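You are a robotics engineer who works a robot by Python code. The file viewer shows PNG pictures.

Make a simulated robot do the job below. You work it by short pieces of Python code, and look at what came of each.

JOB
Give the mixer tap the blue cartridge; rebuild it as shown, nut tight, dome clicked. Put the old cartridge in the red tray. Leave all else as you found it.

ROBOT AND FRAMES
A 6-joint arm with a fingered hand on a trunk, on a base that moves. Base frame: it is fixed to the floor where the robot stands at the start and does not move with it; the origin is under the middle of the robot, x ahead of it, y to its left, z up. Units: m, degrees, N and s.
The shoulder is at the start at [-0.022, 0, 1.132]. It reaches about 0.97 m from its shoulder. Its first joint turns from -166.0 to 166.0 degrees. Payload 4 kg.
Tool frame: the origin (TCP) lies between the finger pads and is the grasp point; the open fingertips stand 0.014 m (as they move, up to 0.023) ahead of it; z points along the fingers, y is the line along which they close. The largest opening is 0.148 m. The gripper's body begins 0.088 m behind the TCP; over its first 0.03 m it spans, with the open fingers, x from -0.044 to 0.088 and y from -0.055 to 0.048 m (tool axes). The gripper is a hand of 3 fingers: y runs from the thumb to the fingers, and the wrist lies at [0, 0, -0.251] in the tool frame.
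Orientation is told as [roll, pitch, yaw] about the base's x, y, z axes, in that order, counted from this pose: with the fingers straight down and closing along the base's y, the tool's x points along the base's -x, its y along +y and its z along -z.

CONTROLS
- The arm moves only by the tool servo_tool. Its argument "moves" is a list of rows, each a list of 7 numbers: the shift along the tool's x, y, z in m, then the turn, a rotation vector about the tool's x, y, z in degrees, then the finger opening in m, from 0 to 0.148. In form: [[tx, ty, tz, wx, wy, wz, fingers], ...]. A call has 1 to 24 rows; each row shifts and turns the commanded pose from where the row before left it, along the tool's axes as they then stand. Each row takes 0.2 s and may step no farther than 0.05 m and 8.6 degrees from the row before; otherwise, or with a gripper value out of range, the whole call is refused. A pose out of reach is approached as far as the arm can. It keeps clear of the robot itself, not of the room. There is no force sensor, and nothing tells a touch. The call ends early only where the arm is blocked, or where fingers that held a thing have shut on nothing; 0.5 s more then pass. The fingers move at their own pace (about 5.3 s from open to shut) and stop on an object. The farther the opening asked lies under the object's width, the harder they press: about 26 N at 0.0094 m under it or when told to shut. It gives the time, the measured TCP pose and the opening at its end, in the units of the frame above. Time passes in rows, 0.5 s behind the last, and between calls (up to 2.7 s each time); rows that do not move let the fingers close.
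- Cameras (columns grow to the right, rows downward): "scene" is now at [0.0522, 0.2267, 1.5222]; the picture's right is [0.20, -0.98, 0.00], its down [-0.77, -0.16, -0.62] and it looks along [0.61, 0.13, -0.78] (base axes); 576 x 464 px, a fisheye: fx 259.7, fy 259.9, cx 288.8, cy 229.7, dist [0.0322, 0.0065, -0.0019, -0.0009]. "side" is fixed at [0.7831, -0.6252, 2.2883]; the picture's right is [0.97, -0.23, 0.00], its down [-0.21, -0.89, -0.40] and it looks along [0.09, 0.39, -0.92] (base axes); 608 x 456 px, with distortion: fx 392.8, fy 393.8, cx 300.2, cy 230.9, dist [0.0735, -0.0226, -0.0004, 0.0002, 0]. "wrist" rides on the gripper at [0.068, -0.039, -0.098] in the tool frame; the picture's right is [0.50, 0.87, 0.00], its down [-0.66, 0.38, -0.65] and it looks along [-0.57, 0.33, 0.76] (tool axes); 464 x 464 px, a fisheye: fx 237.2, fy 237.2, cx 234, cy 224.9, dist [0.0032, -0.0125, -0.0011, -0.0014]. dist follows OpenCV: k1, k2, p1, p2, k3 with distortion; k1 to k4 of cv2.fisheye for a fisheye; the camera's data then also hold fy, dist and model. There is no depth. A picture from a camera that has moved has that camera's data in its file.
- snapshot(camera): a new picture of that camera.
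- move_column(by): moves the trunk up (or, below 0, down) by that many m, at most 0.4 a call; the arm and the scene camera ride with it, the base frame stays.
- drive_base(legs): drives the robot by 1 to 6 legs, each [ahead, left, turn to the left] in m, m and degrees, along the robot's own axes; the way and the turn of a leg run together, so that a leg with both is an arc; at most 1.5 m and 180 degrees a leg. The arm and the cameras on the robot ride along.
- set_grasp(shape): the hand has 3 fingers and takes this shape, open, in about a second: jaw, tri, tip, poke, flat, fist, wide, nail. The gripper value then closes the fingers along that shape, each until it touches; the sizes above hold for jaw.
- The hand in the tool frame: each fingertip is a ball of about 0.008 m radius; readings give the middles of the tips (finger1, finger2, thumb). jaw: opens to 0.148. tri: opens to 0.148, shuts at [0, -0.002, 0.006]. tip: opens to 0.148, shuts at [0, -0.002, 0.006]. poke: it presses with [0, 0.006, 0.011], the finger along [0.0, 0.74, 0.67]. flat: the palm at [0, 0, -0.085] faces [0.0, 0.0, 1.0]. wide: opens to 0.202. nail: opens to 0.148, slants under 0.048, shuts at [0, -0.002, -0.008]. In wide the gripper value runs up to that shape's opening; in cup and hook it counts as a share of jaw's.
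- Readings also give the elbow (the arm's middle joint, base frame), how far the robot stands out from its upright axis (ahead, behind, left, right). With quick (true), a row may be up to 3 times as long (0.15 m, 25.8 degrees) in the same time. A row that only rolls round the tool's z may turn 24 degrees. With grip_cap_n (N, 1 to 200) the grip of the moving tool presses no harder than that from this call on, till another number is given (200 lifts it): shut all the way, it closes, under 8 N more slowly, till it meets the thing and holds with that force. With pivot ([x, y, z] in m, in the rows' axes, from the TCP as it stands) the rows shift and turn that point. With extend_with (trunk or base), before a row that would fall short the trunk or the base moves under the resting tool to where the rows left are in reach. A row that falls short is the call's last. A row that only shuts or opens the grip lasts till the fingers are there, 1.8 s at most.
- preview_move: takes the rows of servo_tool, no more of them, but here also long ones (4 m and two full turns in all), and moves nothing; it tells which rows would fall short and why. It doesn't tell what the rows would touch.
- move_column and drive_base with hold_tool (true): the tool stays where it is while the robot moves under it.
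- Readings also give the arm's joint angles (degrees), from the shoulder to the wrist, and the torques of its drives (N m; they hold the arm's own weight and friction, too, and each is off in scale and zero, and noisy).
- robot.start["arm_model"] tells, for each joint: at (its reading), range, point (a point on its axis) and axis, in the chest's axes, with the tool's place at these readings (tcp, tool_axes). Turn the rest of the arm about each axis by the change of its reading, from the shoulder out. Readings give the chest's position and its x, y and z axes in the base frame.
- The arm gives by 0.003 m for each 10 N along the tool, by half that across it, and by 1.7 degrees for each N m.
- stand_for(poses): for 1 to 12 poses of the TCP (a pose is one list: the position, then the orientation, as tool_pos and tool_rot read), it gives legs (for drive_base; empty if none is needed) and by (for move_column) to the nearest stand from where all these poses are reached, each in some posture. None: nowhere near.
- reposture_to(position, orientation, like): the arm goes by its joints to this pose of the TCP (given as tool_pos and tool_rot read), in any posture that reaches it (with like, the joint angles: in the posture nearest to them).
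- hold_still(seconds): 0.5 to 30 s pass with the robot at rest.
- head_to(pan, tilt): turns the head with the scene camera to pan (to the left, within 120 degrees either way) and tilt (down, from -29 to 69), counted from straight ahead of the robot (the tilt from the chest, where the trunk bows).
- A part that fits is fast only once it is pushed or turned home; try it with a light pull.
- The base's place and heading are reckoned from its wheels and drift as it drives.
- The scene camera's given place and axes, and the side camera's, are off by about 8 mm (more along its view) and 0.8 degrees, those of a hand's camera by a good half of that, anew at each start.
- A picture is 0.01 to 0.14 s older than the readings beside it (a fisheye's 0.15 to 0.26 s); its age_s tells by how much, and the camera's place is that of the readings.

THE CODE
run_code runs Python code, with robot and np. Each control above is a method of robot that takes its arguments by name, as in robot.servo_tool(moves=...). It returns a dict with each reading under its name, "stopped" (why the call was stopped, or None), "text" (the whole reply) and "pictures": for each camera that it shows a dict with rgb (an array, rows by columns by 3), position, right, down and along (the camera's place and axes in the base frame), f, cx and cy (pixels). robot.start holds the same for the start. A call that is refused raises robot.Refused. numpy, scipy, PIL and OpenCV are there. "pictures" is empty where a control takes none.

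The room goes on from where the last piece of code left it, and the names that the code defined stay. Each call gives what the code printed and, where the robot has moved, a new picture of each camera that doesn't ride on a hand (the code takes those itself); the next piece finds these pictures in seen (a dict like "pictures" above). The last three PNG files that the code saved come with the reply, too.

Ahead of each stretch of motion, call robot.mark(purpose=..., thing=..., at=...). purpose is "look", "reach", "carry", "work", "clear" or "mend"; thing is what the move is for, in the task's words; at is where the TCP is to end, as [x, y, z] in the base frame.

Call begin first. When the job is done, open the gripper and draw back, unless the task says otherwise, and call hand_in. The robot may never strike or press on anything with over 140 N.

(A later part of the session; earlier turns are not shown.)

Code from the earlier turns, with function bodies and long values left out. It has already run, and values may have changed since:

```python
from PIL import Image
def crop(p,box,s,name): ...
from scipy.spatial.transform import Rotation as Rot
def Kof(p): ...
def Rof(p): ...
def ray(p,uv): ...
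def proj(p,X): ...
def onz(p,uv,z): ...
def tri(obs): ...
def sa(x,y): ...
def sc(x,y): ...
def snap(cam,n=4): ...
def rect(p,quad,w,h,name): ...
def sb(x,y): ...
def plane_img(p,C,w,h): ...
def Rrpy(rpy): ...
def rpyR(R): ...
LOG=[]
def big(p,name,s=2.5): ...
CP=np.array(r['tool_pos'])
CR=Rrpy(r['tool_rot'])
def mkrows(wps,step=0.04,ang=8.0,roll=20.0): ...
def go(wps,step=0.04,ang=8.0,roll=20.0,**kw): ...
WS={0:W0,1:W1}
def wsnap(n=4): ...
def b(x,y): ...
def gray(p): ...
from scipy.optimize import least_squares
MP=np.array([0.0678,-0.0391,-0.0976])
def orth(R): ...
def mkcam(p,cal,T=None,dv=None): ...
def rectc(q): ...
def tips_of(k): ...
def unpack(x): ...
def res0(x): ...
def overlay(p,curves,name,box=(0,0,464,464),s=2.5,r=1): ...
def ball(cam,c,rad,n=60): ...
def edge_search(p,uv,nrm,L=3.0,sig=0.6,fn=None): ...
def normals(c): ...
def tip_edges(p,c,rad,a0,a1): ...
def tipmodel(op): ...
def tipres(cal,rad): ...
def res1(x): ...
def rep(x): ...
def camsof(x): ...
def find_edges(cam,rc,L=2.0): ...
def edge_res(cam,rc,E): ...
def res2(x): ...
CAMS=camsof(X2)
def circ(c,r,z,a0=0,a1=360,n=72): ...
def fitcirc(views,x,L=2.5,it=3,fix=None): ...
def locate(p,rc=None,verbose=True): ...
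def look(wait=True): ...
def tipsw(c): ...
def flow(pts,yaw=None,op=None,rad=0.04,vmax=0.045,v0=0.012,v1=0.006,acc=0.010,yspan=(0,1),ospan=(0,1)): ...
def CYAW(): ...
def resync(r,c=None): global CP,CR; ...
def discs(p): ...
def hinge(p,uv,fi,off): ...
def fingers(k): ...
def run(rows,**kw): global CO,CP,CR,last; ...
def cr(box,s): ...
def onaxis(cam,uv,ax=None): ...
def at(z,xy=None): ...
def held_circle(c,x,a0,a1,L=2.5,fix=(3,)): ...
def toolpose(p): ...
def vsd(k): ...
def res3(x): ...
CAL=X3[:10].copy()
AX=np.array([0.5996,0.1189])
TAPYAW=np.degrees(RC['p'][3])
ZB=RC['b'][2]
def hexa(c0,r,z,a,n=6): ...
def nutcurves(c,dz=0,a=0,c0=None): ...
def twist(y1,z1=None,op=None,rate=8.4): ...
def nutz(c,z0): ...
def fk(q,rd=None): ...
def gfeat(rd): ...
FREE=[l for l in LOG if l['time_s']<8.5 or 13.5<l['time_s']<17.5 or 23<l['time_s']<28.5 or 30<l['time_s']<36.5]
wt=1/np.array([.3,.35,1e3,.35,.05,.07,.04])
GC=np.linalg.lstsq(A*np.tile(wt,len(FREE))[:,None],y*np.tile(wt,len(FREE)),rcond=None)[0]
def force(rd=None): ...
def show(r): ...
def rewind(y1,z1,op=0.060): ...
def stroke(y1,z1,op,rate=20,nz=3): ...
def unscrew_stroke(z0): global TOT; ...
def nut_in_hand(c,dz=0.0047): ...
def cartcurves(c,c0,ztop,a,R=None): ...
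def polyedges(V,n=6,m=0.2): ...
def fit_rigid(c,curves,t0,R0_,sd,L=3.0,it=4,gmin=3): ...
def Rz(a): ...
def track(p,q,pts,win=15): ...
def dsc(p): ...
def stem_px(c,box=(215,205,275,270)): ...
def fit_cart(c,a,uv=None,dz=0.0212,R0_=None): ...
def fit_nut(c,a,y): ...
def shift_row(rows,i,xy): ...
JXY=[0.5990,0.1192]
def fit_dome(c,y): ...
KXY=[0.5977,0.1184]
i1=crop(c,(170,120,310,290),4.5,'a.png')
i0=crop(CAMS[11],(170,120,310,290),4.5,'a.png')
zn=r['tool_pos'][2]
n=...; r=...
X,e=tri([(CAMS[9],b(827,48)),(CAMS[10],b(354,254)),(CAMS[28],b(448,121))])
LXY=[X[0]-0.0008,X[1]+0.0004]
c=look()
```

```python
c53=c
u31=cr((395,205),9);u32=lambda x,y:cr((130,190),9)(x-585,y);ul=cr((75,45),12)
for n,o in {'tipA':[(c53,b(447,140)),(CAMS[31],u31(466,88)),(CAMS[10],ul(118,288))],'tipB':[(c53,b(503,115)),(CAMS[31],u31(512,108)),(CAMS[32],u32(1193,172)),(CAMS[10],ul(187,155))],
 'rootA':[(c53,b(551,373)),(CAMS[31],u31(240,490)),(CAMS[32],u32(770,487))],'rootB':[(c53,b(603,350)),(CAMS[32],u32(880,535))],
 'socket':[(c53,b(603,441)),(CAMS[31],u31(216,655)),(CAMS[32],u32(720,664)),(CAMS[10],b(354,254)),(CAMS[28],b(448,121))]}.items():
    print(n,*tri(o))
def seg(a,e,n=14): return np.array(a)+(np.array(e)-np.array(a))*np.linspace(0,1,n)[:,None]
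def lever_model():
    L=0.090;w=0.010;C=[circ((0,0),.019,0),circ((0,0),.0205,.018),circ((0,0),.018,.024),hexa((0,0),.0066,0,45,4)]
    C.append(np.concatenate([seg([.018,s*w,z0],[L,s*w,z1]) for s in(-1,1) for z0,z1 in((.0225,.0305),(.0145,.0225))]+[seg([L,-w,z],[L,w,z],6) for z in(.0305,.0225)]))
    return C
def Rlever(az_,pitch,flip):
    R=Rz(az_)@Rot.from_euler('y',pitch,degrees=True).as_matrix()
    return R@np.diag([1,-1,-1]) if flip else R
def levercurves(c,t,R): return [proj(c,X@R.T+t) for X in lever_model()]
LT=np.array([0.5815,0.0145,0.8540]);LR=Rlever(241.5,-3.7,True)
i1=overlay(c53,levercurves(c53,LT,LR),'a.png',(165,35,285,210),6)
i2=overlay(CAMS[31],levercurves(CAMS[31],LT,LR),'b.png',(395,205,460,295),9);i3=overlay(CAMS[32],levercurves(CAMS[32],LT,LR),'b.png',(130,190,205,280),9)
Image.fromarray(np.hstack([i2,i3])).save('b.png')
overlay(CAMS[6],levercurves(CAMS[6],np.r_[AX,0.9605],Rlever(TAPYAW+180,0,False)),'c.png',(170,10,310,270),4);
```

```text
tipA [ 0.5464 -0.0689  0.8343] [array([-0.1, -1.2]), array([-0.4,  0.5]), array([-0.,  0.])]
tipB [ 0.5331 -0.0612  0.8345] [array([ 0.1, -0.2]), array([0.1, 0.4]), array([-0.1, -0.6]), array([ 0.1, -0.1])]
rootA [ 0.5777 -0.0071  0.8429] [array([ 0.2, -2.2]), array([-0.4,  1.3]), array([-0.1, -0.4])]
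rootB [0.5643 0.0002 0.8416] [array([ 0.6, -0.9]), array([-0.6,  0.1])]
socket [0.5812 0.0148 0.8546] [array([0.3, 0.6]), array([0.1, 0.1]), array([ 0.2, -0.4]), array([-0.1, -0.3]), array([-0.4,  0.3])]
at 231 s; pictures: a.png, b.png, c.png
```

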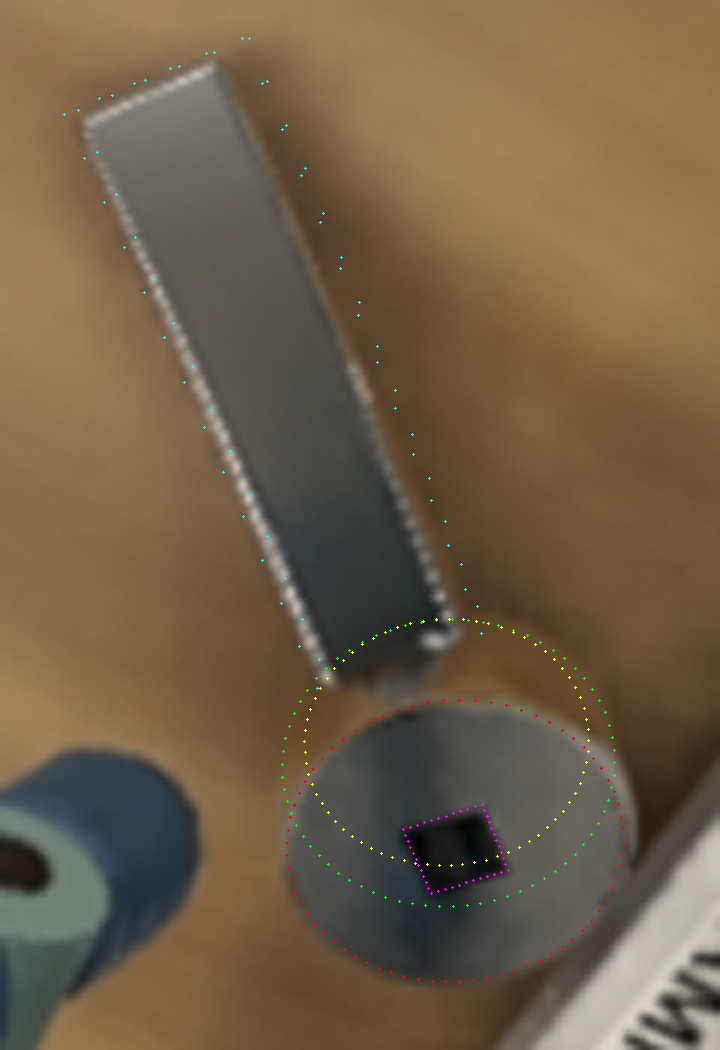

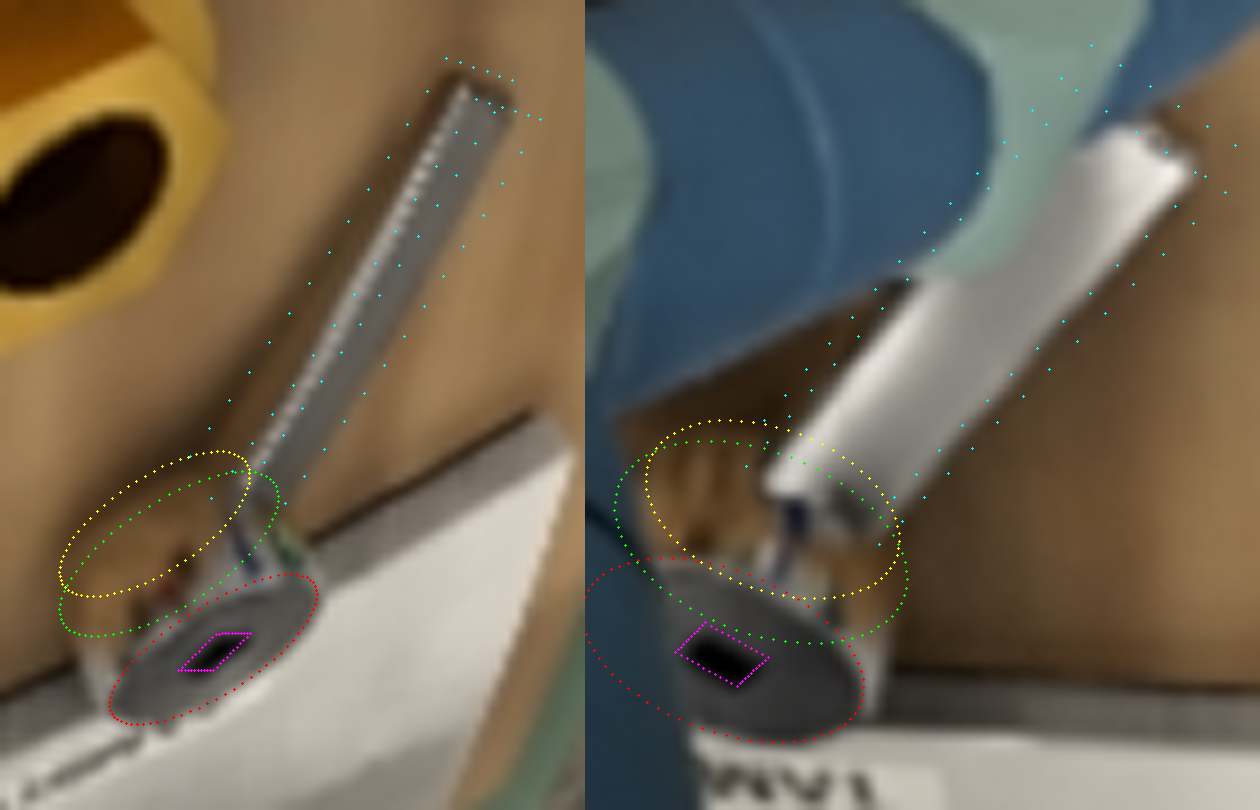

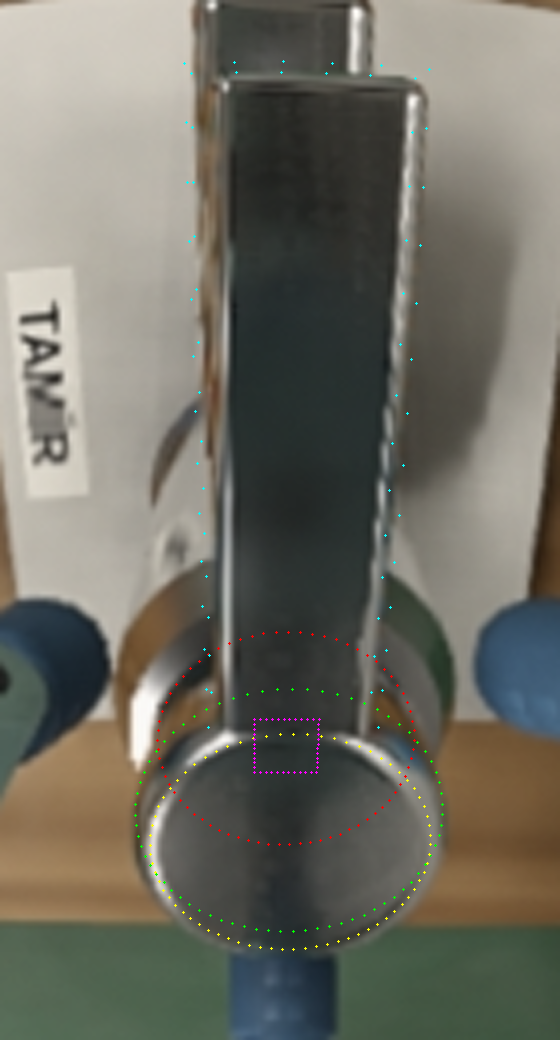

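```python
def lever_model():
    L=0.0888;w=0.008;C=[circ((0,0),.019,0),circ((0,0),.0202,.019),circ((0,0),.0185,.024),hexa((0,0),.0066,0,45,4)]
    C.append(np.concatenate([seg([.018,s*w,z0],[L,s*w,z1]) for s in(-1,1) for z0,z1 in((.0215,.0325),(.0140,.0250))]+[seg([L,-w,z],[L,w,z],6) for z in(.0325,.025)]))
    return C
def ik(t,R,q0):
    idx=[0,1,3,4,5,6]
    def f(v):
        q=np.zeros(7);q[idx]=v;T,Rr,_,_=fk(q);return np.r_[(T-t)*10,Rot.from_matrix(Rr@R.T).as_rotvec()]
    s=least_squares(f,np.array(q0)[idx]);q=np.zeros(7);q[idx]=s.x;return q,np.abs(s.fun).max()
PP=np.array([0,0.0155,0.006])
def pinch_pose(P,th,azx):
    k=np.array([-np.sin(np.radians(azx)),np.cos(np.radians(azx)),0]); R=Rot.from_rotvec(k*np.radians(th)).as_matrix()@Rrpy([0,0,azx-270])
    return np.array(P)-R@PP,R
AZX=297.4;Xh=np.array([np.cos(np.radians(AZX)),np.sin(np.radians(AZX)),0]);H0=np.array([0.57,-0.17,ZB])
q=LOG[-1]['joint angles']
for dx,h_,th in((0,.07,0),(-.02,.06,-30),(-.02,.04,-55),(0,.014,-55),(0,.06,-30),(0,.1,0),(0,.1,25),(0,.1,48),(0.02,.086,48),(0.05,.048,48),(0.06,.03,25),(0.06,.017,5)):
    t,R=pinch_pose(H0+Xh*dx+[0,0,h_],th,AZX);q,e=ik(t,R,q);_,_,p,_=fk(q)
    line=np.vstack([seg(t,p[5],12),seg(p[5],p[3],12)]);tap=np.vstack([seg([*AX,.84],[*AX,.975]),seg([*AX,.89],[0.487,0.097,.9])])
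    print(th,q.round(0),round(e,4),'wrist',p[5],'cam',t+R@MP,'to tap',np.linalg.norm(line[:,None]-tap[None],axis=2).min().round(3))
```

```text
0 [  10.   29.    0.  108.    2.   36. -129.] 0.0 wrist [ 0.5771 -0.1838  1.155 ] cam [ 0.5349 -0.2497  1.0019] to tap 0.293
-30 [ -7.  27.   0. 123. -70.  31. -46.] 0.0 wrist [ 0.5079 -0.0502  1.1183] cam [ 0.4985 -0.1794  1.0053] to tap 0.229
-55 [-18.  40.   0. 124. -93.  56. -11.] 0.0 wrist [0.4681 0.0265 1.0282] cam [ 0.476  -0.1359  0.9724] to tap 0.145
-55 [-16.  44.   0. 122. -97.  56.  -9.] 0.0 wrist [0.4773 0.0088 1.0022] cam [ 0.4852 -0.1537  0.9464] to tap 0.135
-30 [ -4.  28.   0. 121. -70.  30. -49.] 0.0 wrist [ 0.5171 -0.068   1.1183] cam [ 0.5077 -0.1972  1.0053] to tap 0.242
0 [  10.   26.    0.  107.    2.   40. -129.] 0.0 wrist [ 0.5771 -0.1838  1.185 ] cam [ 0.5349 -0.2497  1.0319] to tap 0.295
25 [  19.   37.    0.   92.   21.   65. -149.] 0.0 wrist [ 0.6264 -0.2788  1.1544] cam [ 0.5527 -0.284   0.9991] to tap 0.295
48 [  24.   52.    0.   75.   30.   89. -154.] 0.0 wrist [ 0.6626 -0.3486  1.0885] cam [ 0.562 -0.302  0.957] to tap 0.293
48 [  25.   55.    0.   70.   29.   90. -154.] 0.0 wrist [ 0.6718 -0.3663  1.0745] cam [ 0.5713 -0.3197  0.943 ] to tap 0.312
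48 [  26.   63.    0.   60.   29.   93. -154.] 0.0 wrist [ 0.6856 -0.393   1.0365] cam [ 0.5851 -0.3464  0.905 ] to tap 0.341
25 [  23.   50.    0.   79.   20.   65. -152.] 0.0 wrist [ 0.654  -0.3321  1.0844] cam [ 0.5803 -0.3373  0.9291] to tap 0.353
5 [  17.   41.    0.   96.    9.   40. -141.] 0.0 wrist [ 0.615  -0.2568  1.0996] cam [ 0.5666 -0.3108  0.9437] to tap 0.353
at 231 s; pictures: none, as the robot has not moved
```

```python
LXY=[0.5806,0.0160]
go(flow([at(0.88,LXY),at(0.8525,LXY)],op=0.052,rad=0.005)+[(None,None,0.032)],grip_cap_n=6)
go(flow([at(0.862,[0.5812,0.013])],v0=0.003,acc=0.004))
c=look(); dsc(c)
overlay(c,levercurves(c,np.array([0.5812,0.0148,0.8544])+[0.0006,-0.003,0.0095],Rlever(242.4,-3.7,True)),'a.png',(110,30,370,290),4.5);
```

```text
t 233.2 [0.5805, 0.0165, 0.8521] [0.2, 0.0, 11.3] open 0.0395 tip r [26.9 26.7 26.8] z [5.3 4.8 6.5] q [-13.4, 36.2, 0.0, 105.6, -2.8, 31.1, -85.4] tq [-1.91, -14.51, 0.54, -5.96, 0.02, -0.11, -0.11]
   force on hand [-0.4 -0.4 -2. ] Mz_tool 0.02 in tool [ 0.5 -0.3  2. ]
 cmd [0.5806 0.016  0.8525] [ 0.  0. 11.] meas-cmd mm [-0.1  0.5 -0.4]
t 234.2 [0.581, 0.0115, 0.8612] [0.2, -0.1, 11.3] open 0.0392 tip r [26.3 26.7 26.8] z [5.8 4.8 6.5] q [-13.1, 35.0, 0.0, 105.7, -2.6, 32.1, -85.9] tq [-1.54, -14.34, 0.57, -5.8, 0.01, 0.08, -0.15]
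   force on hand [ 0.3 -0.  -2.2] Mz_tool 0.04 in tool [-0.2 -0.1  2.2]
 cmd [0.5812 0.013  0.862 ] [ 0.  0. 11.] meas-cmd mm [-0.2 -1.5 -0.8]
t 234.7 [0.581, 0.0116, 0.861] [0.2, -0.1, 11.3] open 0.0388 tip r [26.3 26.7 26.8] z [5.8 4.8 6.5] q [-13.1, 35.1, 0.0, 105.7, -2.6, 32.2, -85.9] tq [-1.62, -14.17, 0.48, -5.51, -0.02, 0.01, -0.12]
   force on hand [ 0.   0.1 -1.5] Mz_tool 0.02 in tool [-0.1  0.   1.5]
 wrist 54 cam in tool [ 0.0653 -0.0383 -0.0974] cam in cmd [ 0.0657 -0.0403 -0.0962]
 seen tool [0.582  0.0118 0.86  ] [ 0.25 -0.22 11.28] minus cmd mm [ 0.77 -1.18 -1.96] | camread-cmd [ 0.9 -0.8 -1.1] rms px 0.12 138
  discs [[118.6, 204.4], [181.4, 184.9], [313.1, 175.3], [363.7, 206.3]]
at 235 s; pictures: scene, side, a.png
```

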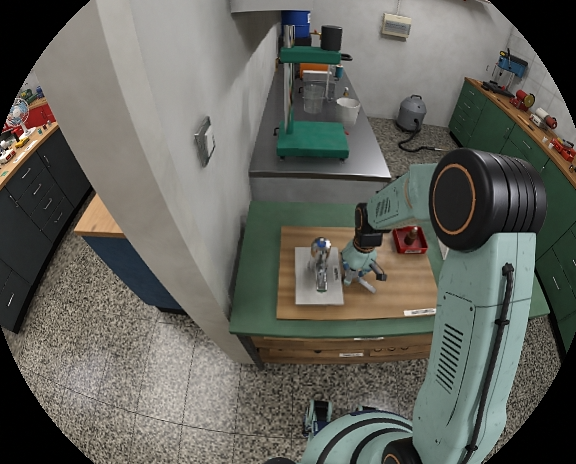

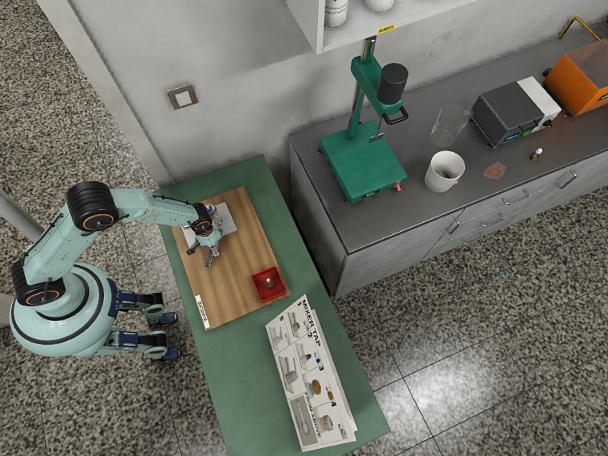

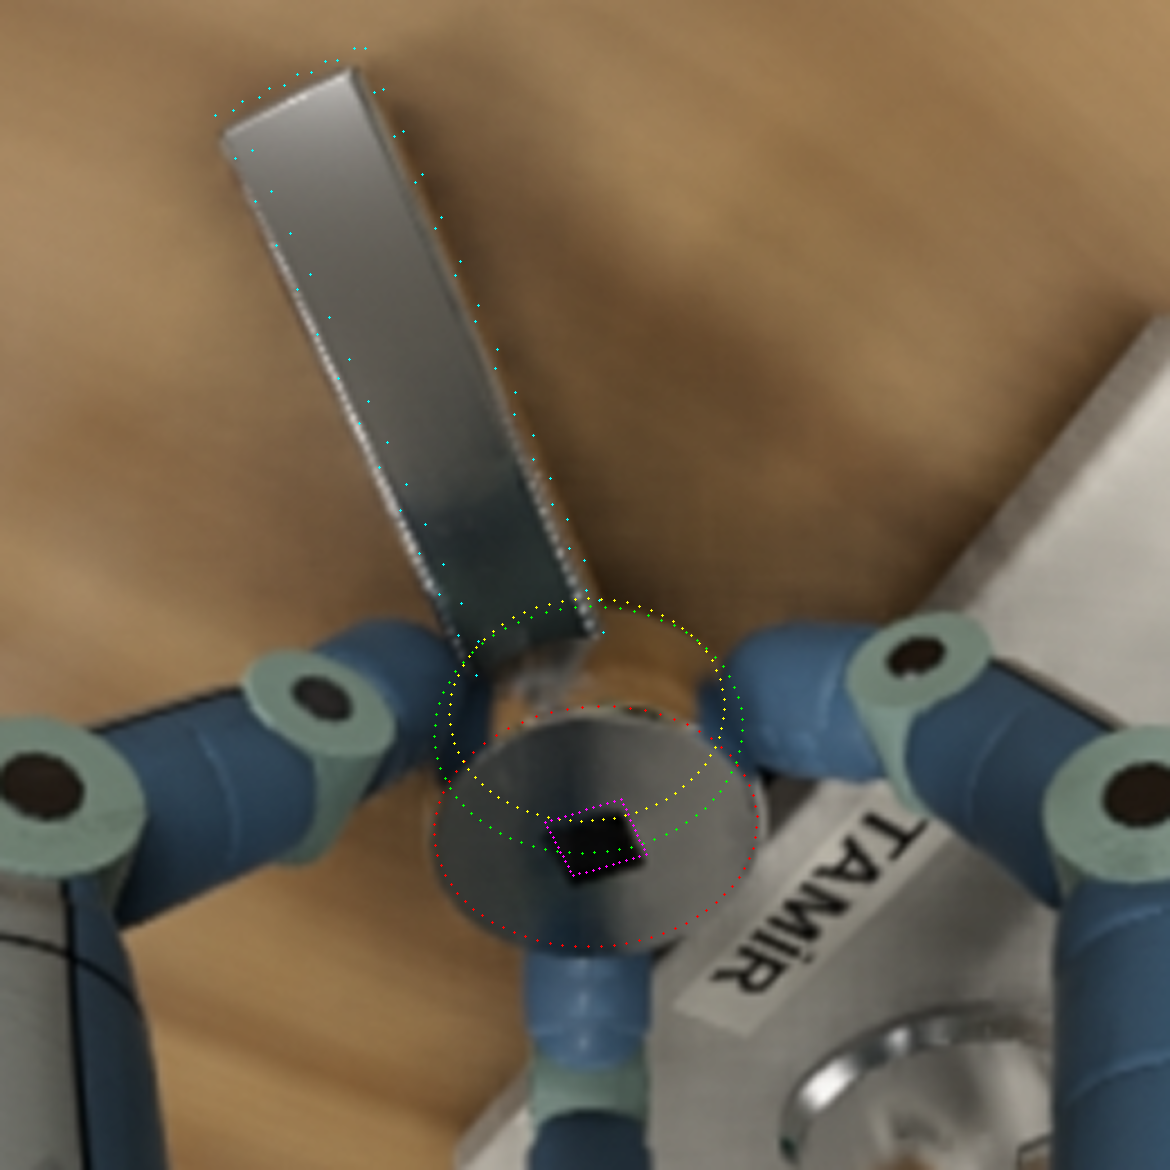

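```python
HXY=[0.569,-0.169]
robot.mark(purpose='mend',thing='mixer tap lever',at=at(0.851,HXY))
r=go(flow([at(0.872,[0.581,0.0]),at(0.872,HXY),at(0.8505,HXY)],yaw=66,yspan=(0.1,0.85),rad=[0.012,0.015],vmax=0.025,v0=0.005,v1=0.003,acc=0.005))
c=look(); dsc(c)
y=fitcirc([(c,0,360)],[*c['t'][:2],0.8545,0.019],fix=[3])
overlay(c,levercurves(c,y[:3],Rlever(297.4,-3.7,True)),'a.png',(110,30,370,290),4.5);
```

```text
t 237.7 [0.5691, -0.169, 0.8515] [0.0, 0.2, 65.8] open 0.0388 tip r [26.3 26.7 26.8] z [5.8 4.8 6.5] q [8.3, 34.4, 0.0, 109.8, 1.9, 28.7, -165.5] tq [-0.74, -13.19, 0.7, -5.34, 0.03, -0.12, -0.12]
   force on hand [-0.5  0.  -0.5] Mz_tool 0.01 in tool [0.2 0.5 0.5]
 cmd [ 0.569  -0.169   0.8505] [ 0.  0. 66.] meas-cmd mm [ 0.1 -0.   1. ]
t 238.2 [0.569, -0.169, 0.8515] [0.0, 0.2, 65.8] open 0.0388 tip r [26.3 26.7 26.8] z [5.8 4.8 6.5] q [8.3, 34.4, 0.0, 109.8, 1.8, 28.7, -165.4] tq [-0.54, -13.29, 0.47, -5.11, 0.07, 0.08, -0.11]
   force on hand [ 0.3 -0.1 -1.2] Mz_tool -0.01 in tool [-0.  -0.3  1.2]
 wrist 55 cam in tool [ 0.0675 -0.0392 -0.0981] cam in cmd [ 0.0673 -0.0389 -0.0993]
 seen tool [ 0.5689 -0.1679  0.8518] [-0.61  0.69 65.67] minus cmd mm [-0.05  1.11  1.28] | camread-cmd [0.1 0.2 1.3] rms px 0.52 146
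  discs [[118.7, 204.3], [312.8, 175.2], [363.6, 206.2]]
circle [ 0.5691 -0.168   0.857   0.019 ] mad mm 0.35 46
at 238 s; pictures: scene, side, a.png
```

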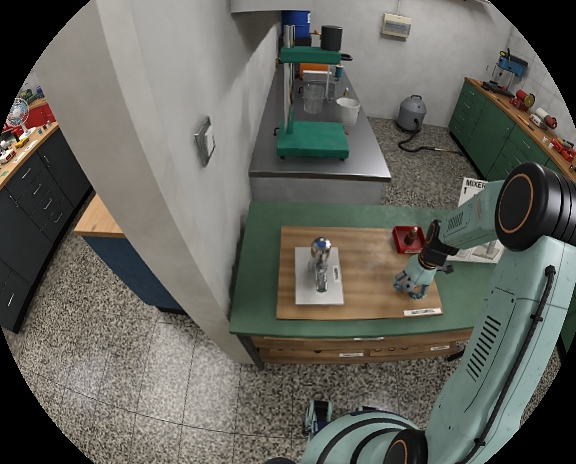

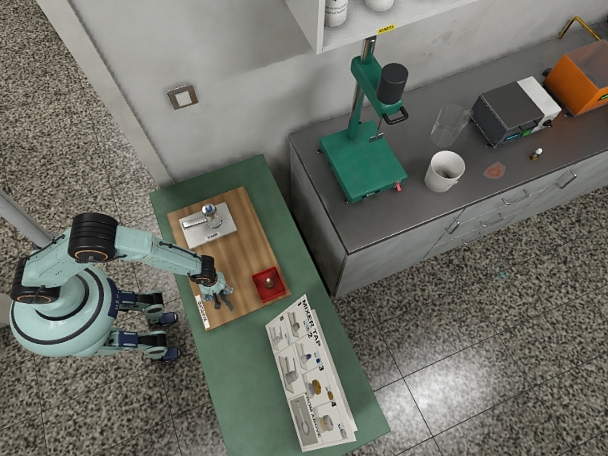

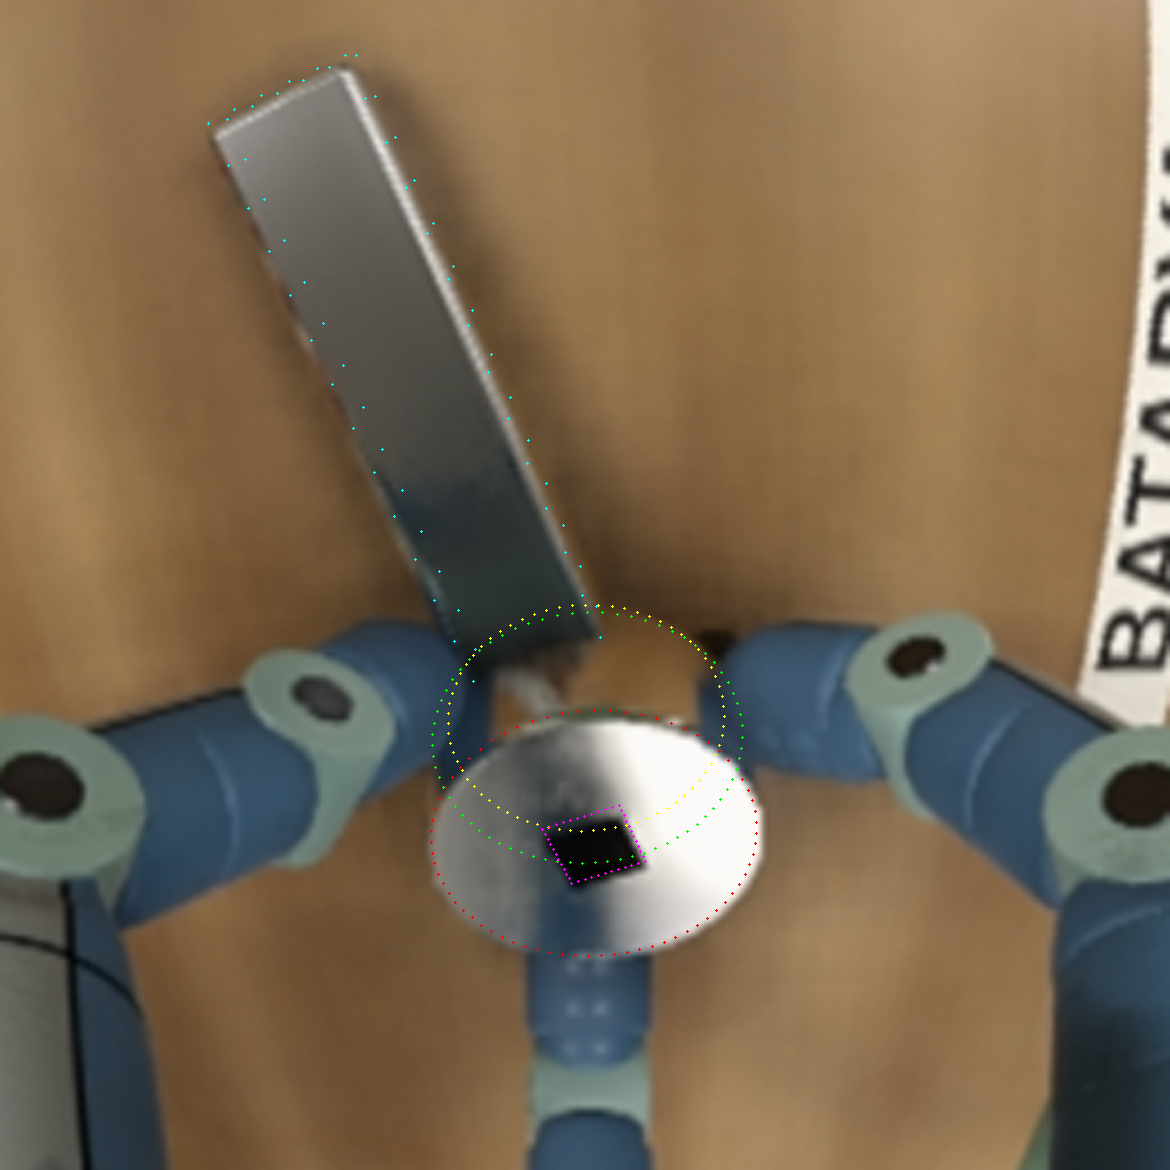

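```python
HUB=np.array([0.5692,-0.1692,0.8287]); AZX=297.5
Xh=np.array([np.cos(np.radians(AZX)),np.sin(np.radians(AZX)),0]);Yh=np.cross([0,0,1],Xh)
t2,R2=pinch_pose(HUB+[0,0,0.021],-50,AZX)
t1,R1=pinch_pose(HUB-0.010*Xh+[0,0,0.032],-22,AZX)
robot.mark(purpose='mend',thing='mixer tap lever',at=[float(x) for x in t2])
r=go([(None,None,0.064),(at(0.858,HXY),None,0.064),(t1,R1,0.064),(t2,R2,0.064)],ang=6)
c=look(); cr_=mkcam(WS[max(WS)],CAL); 
LT=np.r_[HUB[:2]+[0.0005,-0.0005],0.8545]
overlay(c,levercurves(c,LT,Rlever(AZX,-3.7,True)),'a.png',(100,60,400,340),4); big(c,'b.png')
```

```text
t 242.5 [0.5726, -0.1727, 0.8656] [-49.9, -0.1, 27.6] open 0.0646 tip r [40.  39.4 39.7] z [5.6 5.4 6. ] q [-13.7, 39.7, 0.0, 123.2, -95.4, 49.8, -13.3] tq [-1.06, -13.37, -0.04, -3.07, -0.07, 0.7, -0.2]
   force on hand [ -1.1   3.6 -11. ] Mz_tool 0.14 in tool [-0.6 10.8  4.3]
 cmd [ 0.5717 -0.174   0.8654] [-50.   -0.   27.5] meas-cmd mm [0.9 1.3 0.2]
t 243.0 [0.5724, -0.1728, 0.8656] [-49.9, -0.2, 27.6] open 0.0646 tip r [40.  39.4 39.7] z [5.6 5.4 6. ] q [-13.7, 39.7, 0.0, 123.2, -95.5, 49.8, -13.2] tq [-1.15, -13.94, 0.07, -3.11, -0.02, 0.75, -0.17]
   force on hand [ -0.6   3.  -12. ] Mz_tool 0.11 in tool [-0.8 11.1  5.5]
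 wrist 56 cam in tool [ 0.0679 -0.0387 -0.0969] cam in cmd [ 0.0671 -0.0385 -0.0972]
 seen tool [ 0.5726 -0.1728  0.8639] [-49.79  -0.05  27.52] minus cmd mm [ 0.89  1.18 -1.5 ] | camread-cmd [ 0.6  1.1 -0.3] rms px 0.12 74
at 243 s; pictures: scene, side, a.png, b.png
```

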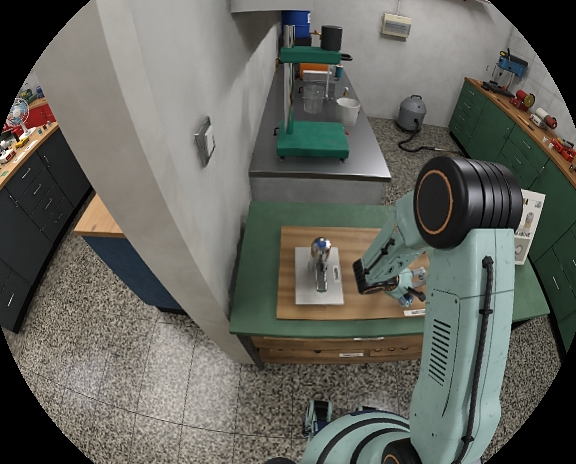

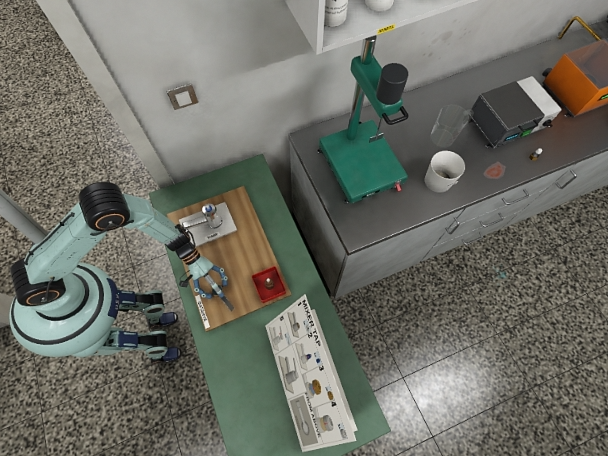

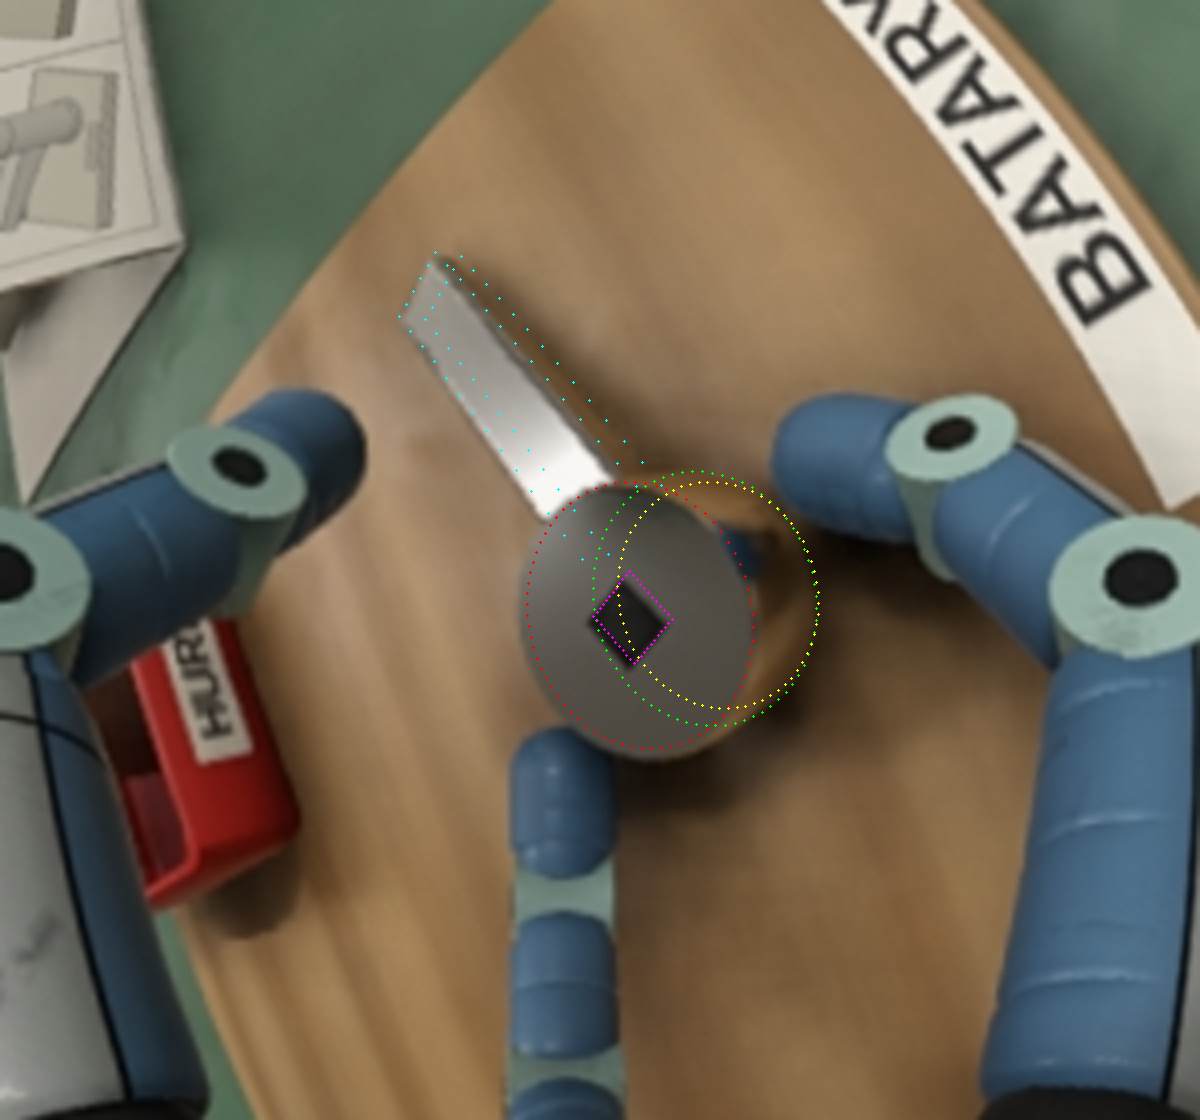

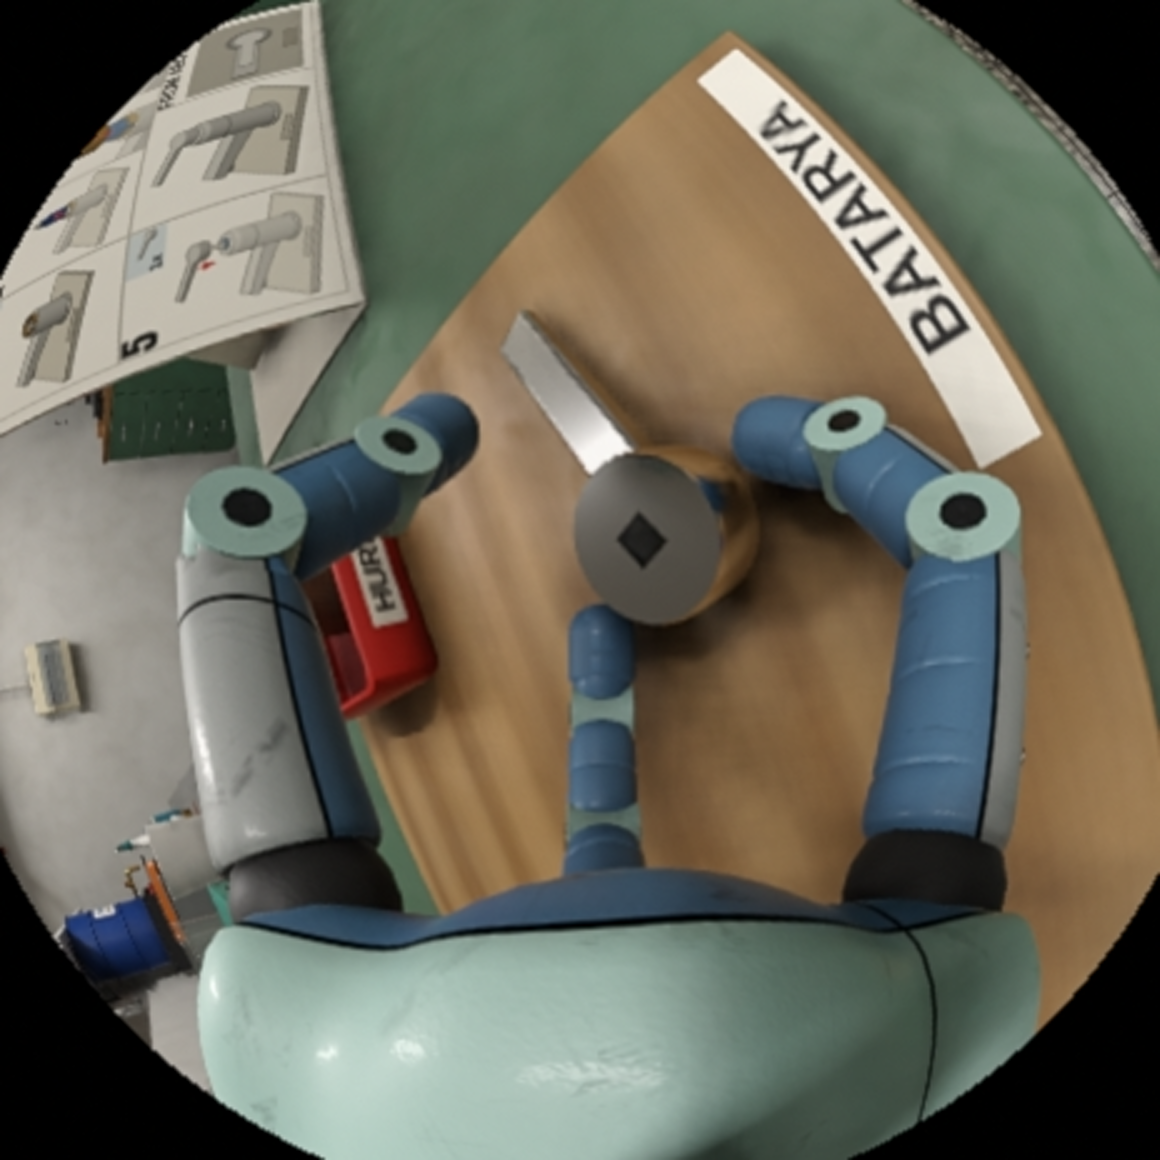

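```python
def gfeat(rd):
    T,R,p,a=fk(rd['joint angles'],rd); g=np.array([0,0,1.]); F=np.zeros((7,4))
    for j,(X,n) in enumerate(((p[3],2),(p[5],5),(T,7),(T+R@MP,7))):
        for i in range(n): F[i,j]=a[i]@np.cross(X-p[i],g)
    return F
def refit(extra):
    global GC,FREE
    FREE=FREE+[l for l in LOG if any(a<=l['time_s']<=e for a,e in extra)]
    A=np.vstack([np.c_[gfeat(l)[:,:3],np.eye(7)] for l in FREE]);y=np.concatenate([l['joint torques'] for l in FREE]);w=np.tile(wt,len(FREE))
    GC=np.linalg.lstsq(A*w[:,None],y*w,rcond=None)[0];print(GC,(A@GC-y).reshape(-1,7).std(0))
refit([(102,105.5),(118,121.3),(139.7,142.8),(206,209.8),(228,231.4),(242,243.1)]);print(force()[0])
LT=onz(c,b(642,539),0.8547); Pn=c['t']+c['R']@PP
LRm=Rlever(AZX,-3.7,True); want=LT+LRm[:,2]*0.0115
print(LT,Pn,want,(want-Pn)@np.c_[Xh,Yh,[0,0,1]])
PC=CP+CR@PP+(want-Pn)-0.0005*Xh
t,R=pinch_pose(PC,-50,AZX)
r=go([(t,R,0.059,0.003),(None,None,0.042)],grip_cap_n=5)
c=look(); dsc(c); print(np.array(LOG[-1]['fingertips']))
overlay(c,levercurves(c,LT,LRm),'a.png',(100,60,400,340),4);
```

```text
[20.6888 15.2212  3.767  -1.0484  0.977   0.3469 -1.6478  0.0259  0.004
 -0.1183] [0.3691 0.4313 0.213  0.416  0.0399 0.0671 0.039 ]
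[ 1.0321 -0.5345 -1.1933  0.0428]
[ 0.5705 -0.1692  0.8547] [ 0.5701 -0.168   0.8482] [ 0.5708 -0.1698  0.8432] [ 0.002  -0.0002 -0.005 ]
t 245.0 [0.5728, -0.1761, 0.8593] [-49.9, -0.2, 27.6] open 0.0441 tip r [30.5 30.9 27.9] z [5.6 7.  4.9] q [-13.4, 40.6, 0.0, 122.9, -96.3, 49.7, -12.4] tq [-1.85, -13.38, 0.23, -2.86, -0.14, 0.97, -0.12]
   force on hand [ 0.7 -0.8 -2. ] Mz_tool 0.03 in tool [-0.3  0.9  2.1]
 cmd [ 0.5722 -0.1754  0.8604] [-50.   -0.   27.5] meas-cmd mm [ 0.6 -0.7 -1.1]
t 245.5 [0.5727, -0.1759, 0.8597] [-49.9, -0.2, 27.6] open 0.0426 tip r [31.1 30.4 28.9] z [7.2 6.6 4.5] q [-13.4, 40.6, 0.0, 123.0, -96.3, 49.7, -12.4] tq [-1.41, -13.54, 0.74, -2.67, -0.04, 0.69, -0.16]
   force on hand [ 1.  -0.7 -0.9] Mz_tool 0.05 in tool [-0.6 -0.1  1.4]
 wrist 57 cam in tool [ 0.0673 -0.0381 -0.0982] cam in cmd [ 0.0675 -0.0381 -0.0969]
 seen tool [ 0.5731 -0.1751  0.8582] [-49.8   -0.1   27.46] minus cmd mm [ 0.9   0.29 -2.23] | camread-cmd [ 0.3  0.1 -1. ] rms px 0.14 68
  discs [[114.6, 203.7], [177.6, 183.5], [321.1, 172.1], [370.3, 205.2]]
[[ 0.0273  0.0148  0.0072]
 [-0.0266  0.0148  0.0066]
 [ 0.0001 -0.0289  0.0045]]
at 245 s; pictures: scene, side, a.png
```

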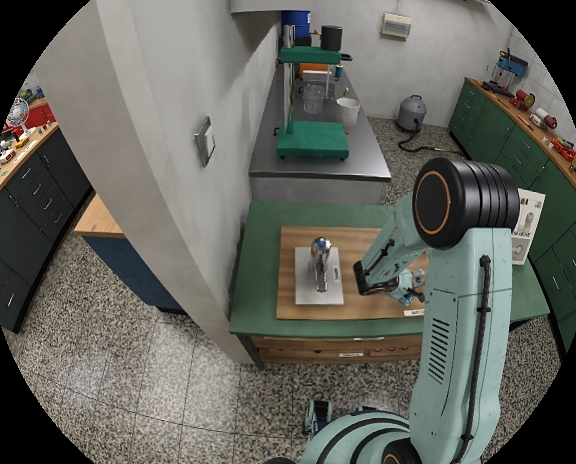

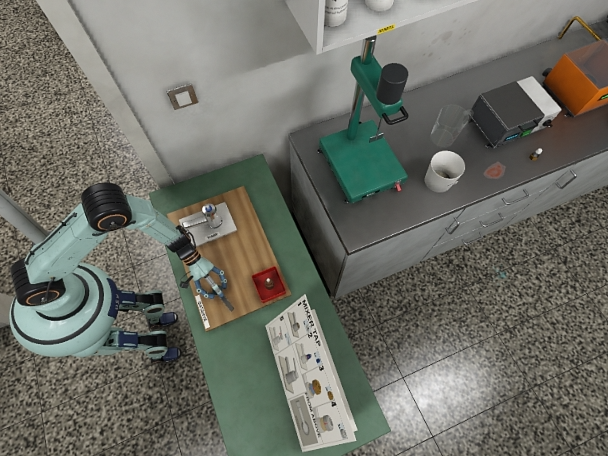

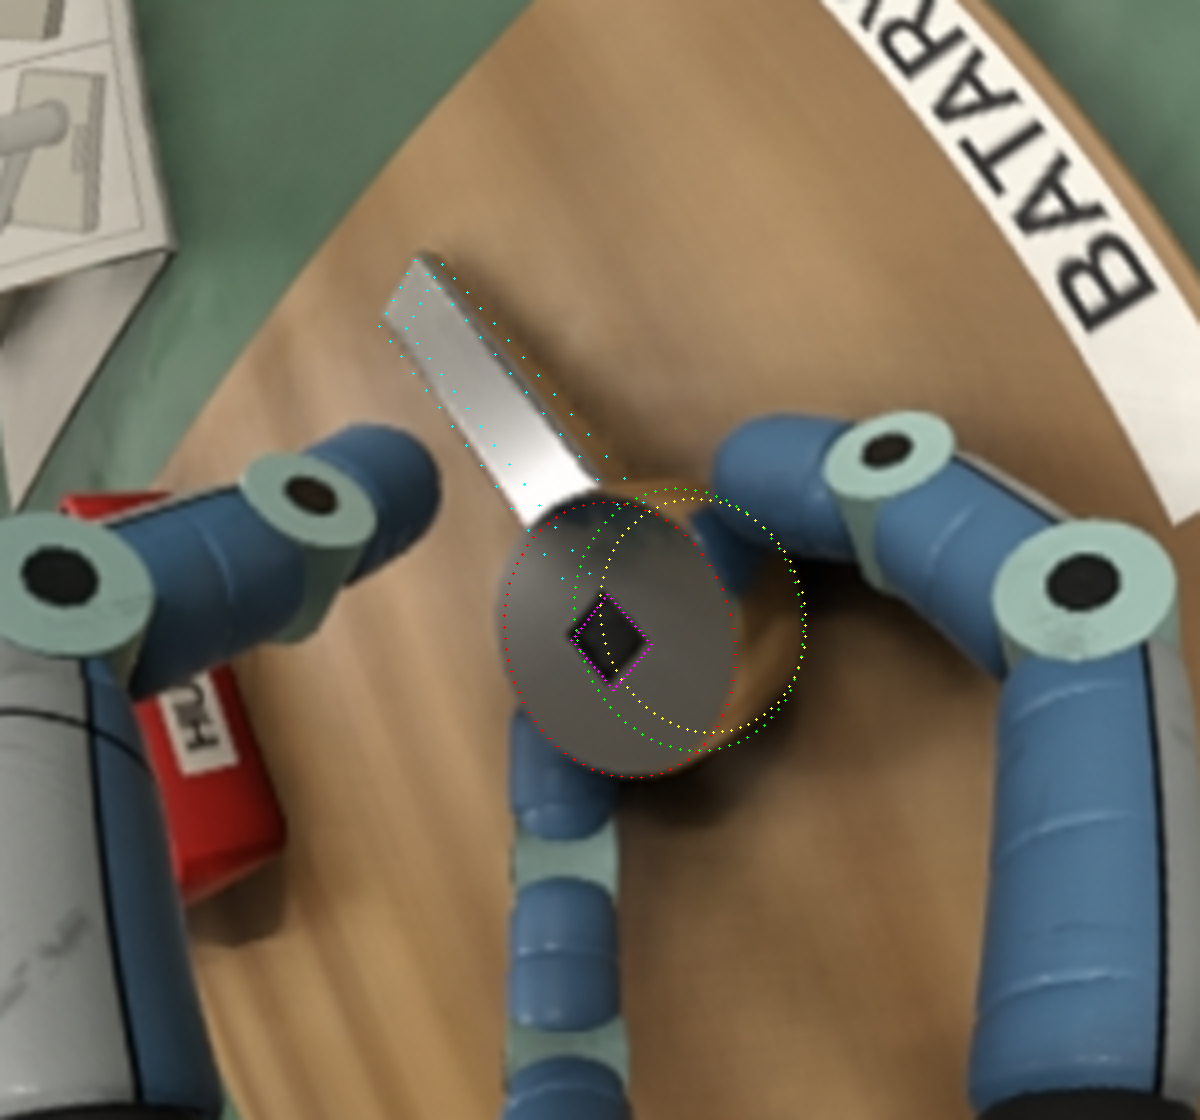

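```python
t,R=pinch_pose(PC+[0,0,0.012],-50,AZX)
r=go([(t,R,None,0.004)])
c=look(); dsc(c); print(np.array(LOG[-1]['fingertips']))
def fit_lever_under(c,t0,R0_,L=3.0,sd=(.002,.002,.002,.05,.05,.05)):
    sq=np.array([[1,1,0],[-1,1,0],[-1,-1,0],[1,-1,0]])*0.0044
    cur=polyedges(sq,5)+[circ((0,0),.019,0,0,352,45),seg([.035,.0075,.0166],[.085,.0075,.0244]),seg([.035,-.0075,.0166],[.085,-.0075,.0244]),seg([.0885,-.005,.025],[.0885,.005,.025],5)]
    return fit_rigid(c,cur,t0,R0_,np.array(sd),L=L)
ta,Ra,U=fit_lever_under(CAMS[57],LT,LRm)
tb,Rb,U=fit_lever_under(c,ta+[0,0,0.012],Ra)
def pinch_in_lever(c,t,R): 
    print(' pinch in lever mm',(R.T@(c['t']+c['R']@np.array([0,0.0148,0.0065])-t)*1000).round(1),'handle dir',R[:,0]@np.c_[Xh,Yh,[0,0,1]],'lever y',R[:,1]@np.c_[Xh,Yh,[0,0,1]])
pinch_in_lever(CAMS[57],ta,Ra);pinch_in_lever(c,tb,Rb)
overlay(c,levercurves(c,tb,Rb),'a.png',(100,60,400,340),4);
```

```text
t 246.6 [0.5723, -0.1758, 0.8713] [-49.8, -0.2, 27.6] open 0.0434 tip r [30.9 29.8 28.9] z [6.  5.2 4.5] q [-13.4, 38.6, 0.0, 123.6, -95.1, 49.6, -14.1] tq [-1.5, -13.43, 0.48, -3.88, -0.07, 1.08, -0.14]
   force on hand [ 0.8 -0.2 -2.3] Mz_tool 0.02 in tool [-0.6  1.3  1.9]
 cmd [ 0.5722 -0.1754  0.8724] [-50.   -0.   27.5] meas-cmd mm [ 0.1 -0.4 -1.1]
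t 247.1 [0.5724, -0.1758, 0.8711] [-49.8, -0.2, 27.6] open 0.0442 tip r [30.  29.1 28.9] z [5.6 6.2 4.5] q [-13.4, 38.7, 0.0, 123.5, -95.1, 49.6, -14.1] tq [-1.65, -13.65, 0.33, -3.28, -0.11, 1.0, -0.14]
   force on hand [ 1.  -0.8 -2.4] Mz_tool 0.04 in tool [-0.5  1.1  2.4]
 wrist 58 cam in tool [ 0.0664 -0.0392 -0.098 ] cam in cmd [ 0.0668 -0.0387 -0.0964]
 seen tool [ 0.5729 -0.1748  0.8704] [-49.85  -0.08  27.5 ] minus cmd mm [ 0.74  0.6  -2.02] | camread-cmd [ 0.6 -0.1 -1.3] rms px 0.13 73
  discs [[114.5, 203.6], [177.5, 183.5], [319.9, 172.9], [369.5, 205.3]]
[[ 0.026   0.015   0.0056]
 [-0.026   0.0131  0.0062]
 [ 0.0001 -0.0289  0.0045]]
 part [ 0.5684 -0.1698  0.8581] [ 62.47   1.11 177.58] axis [ 0.0194 -0.0422 -0.9989] mad px 0.39 in tool mm [ 1.71  4.54 -5.14]
 part [ 0.5677 -0.1702  0.8722] [ 63.07   0.81 176.67] axis [ 0.0141 -0.0582 -0.9982] mad px 0.27 in tool mm [ 2.54  2.85 -6.09]
 pinch in lever mm [ 1.6 -1.8 15.4] handle dir [0.9989 0.001  0.0464] lever y [ 0.0008 -1.      0.0023]
 pinch in lever mm [ 0.9 -2.8 17.3] handle dir [ 0.9983 -0.0091  0.0582] lever y [-0.0099 -0.9999  0.0138]
at 247 s; pictures: scene, side, a.png
```

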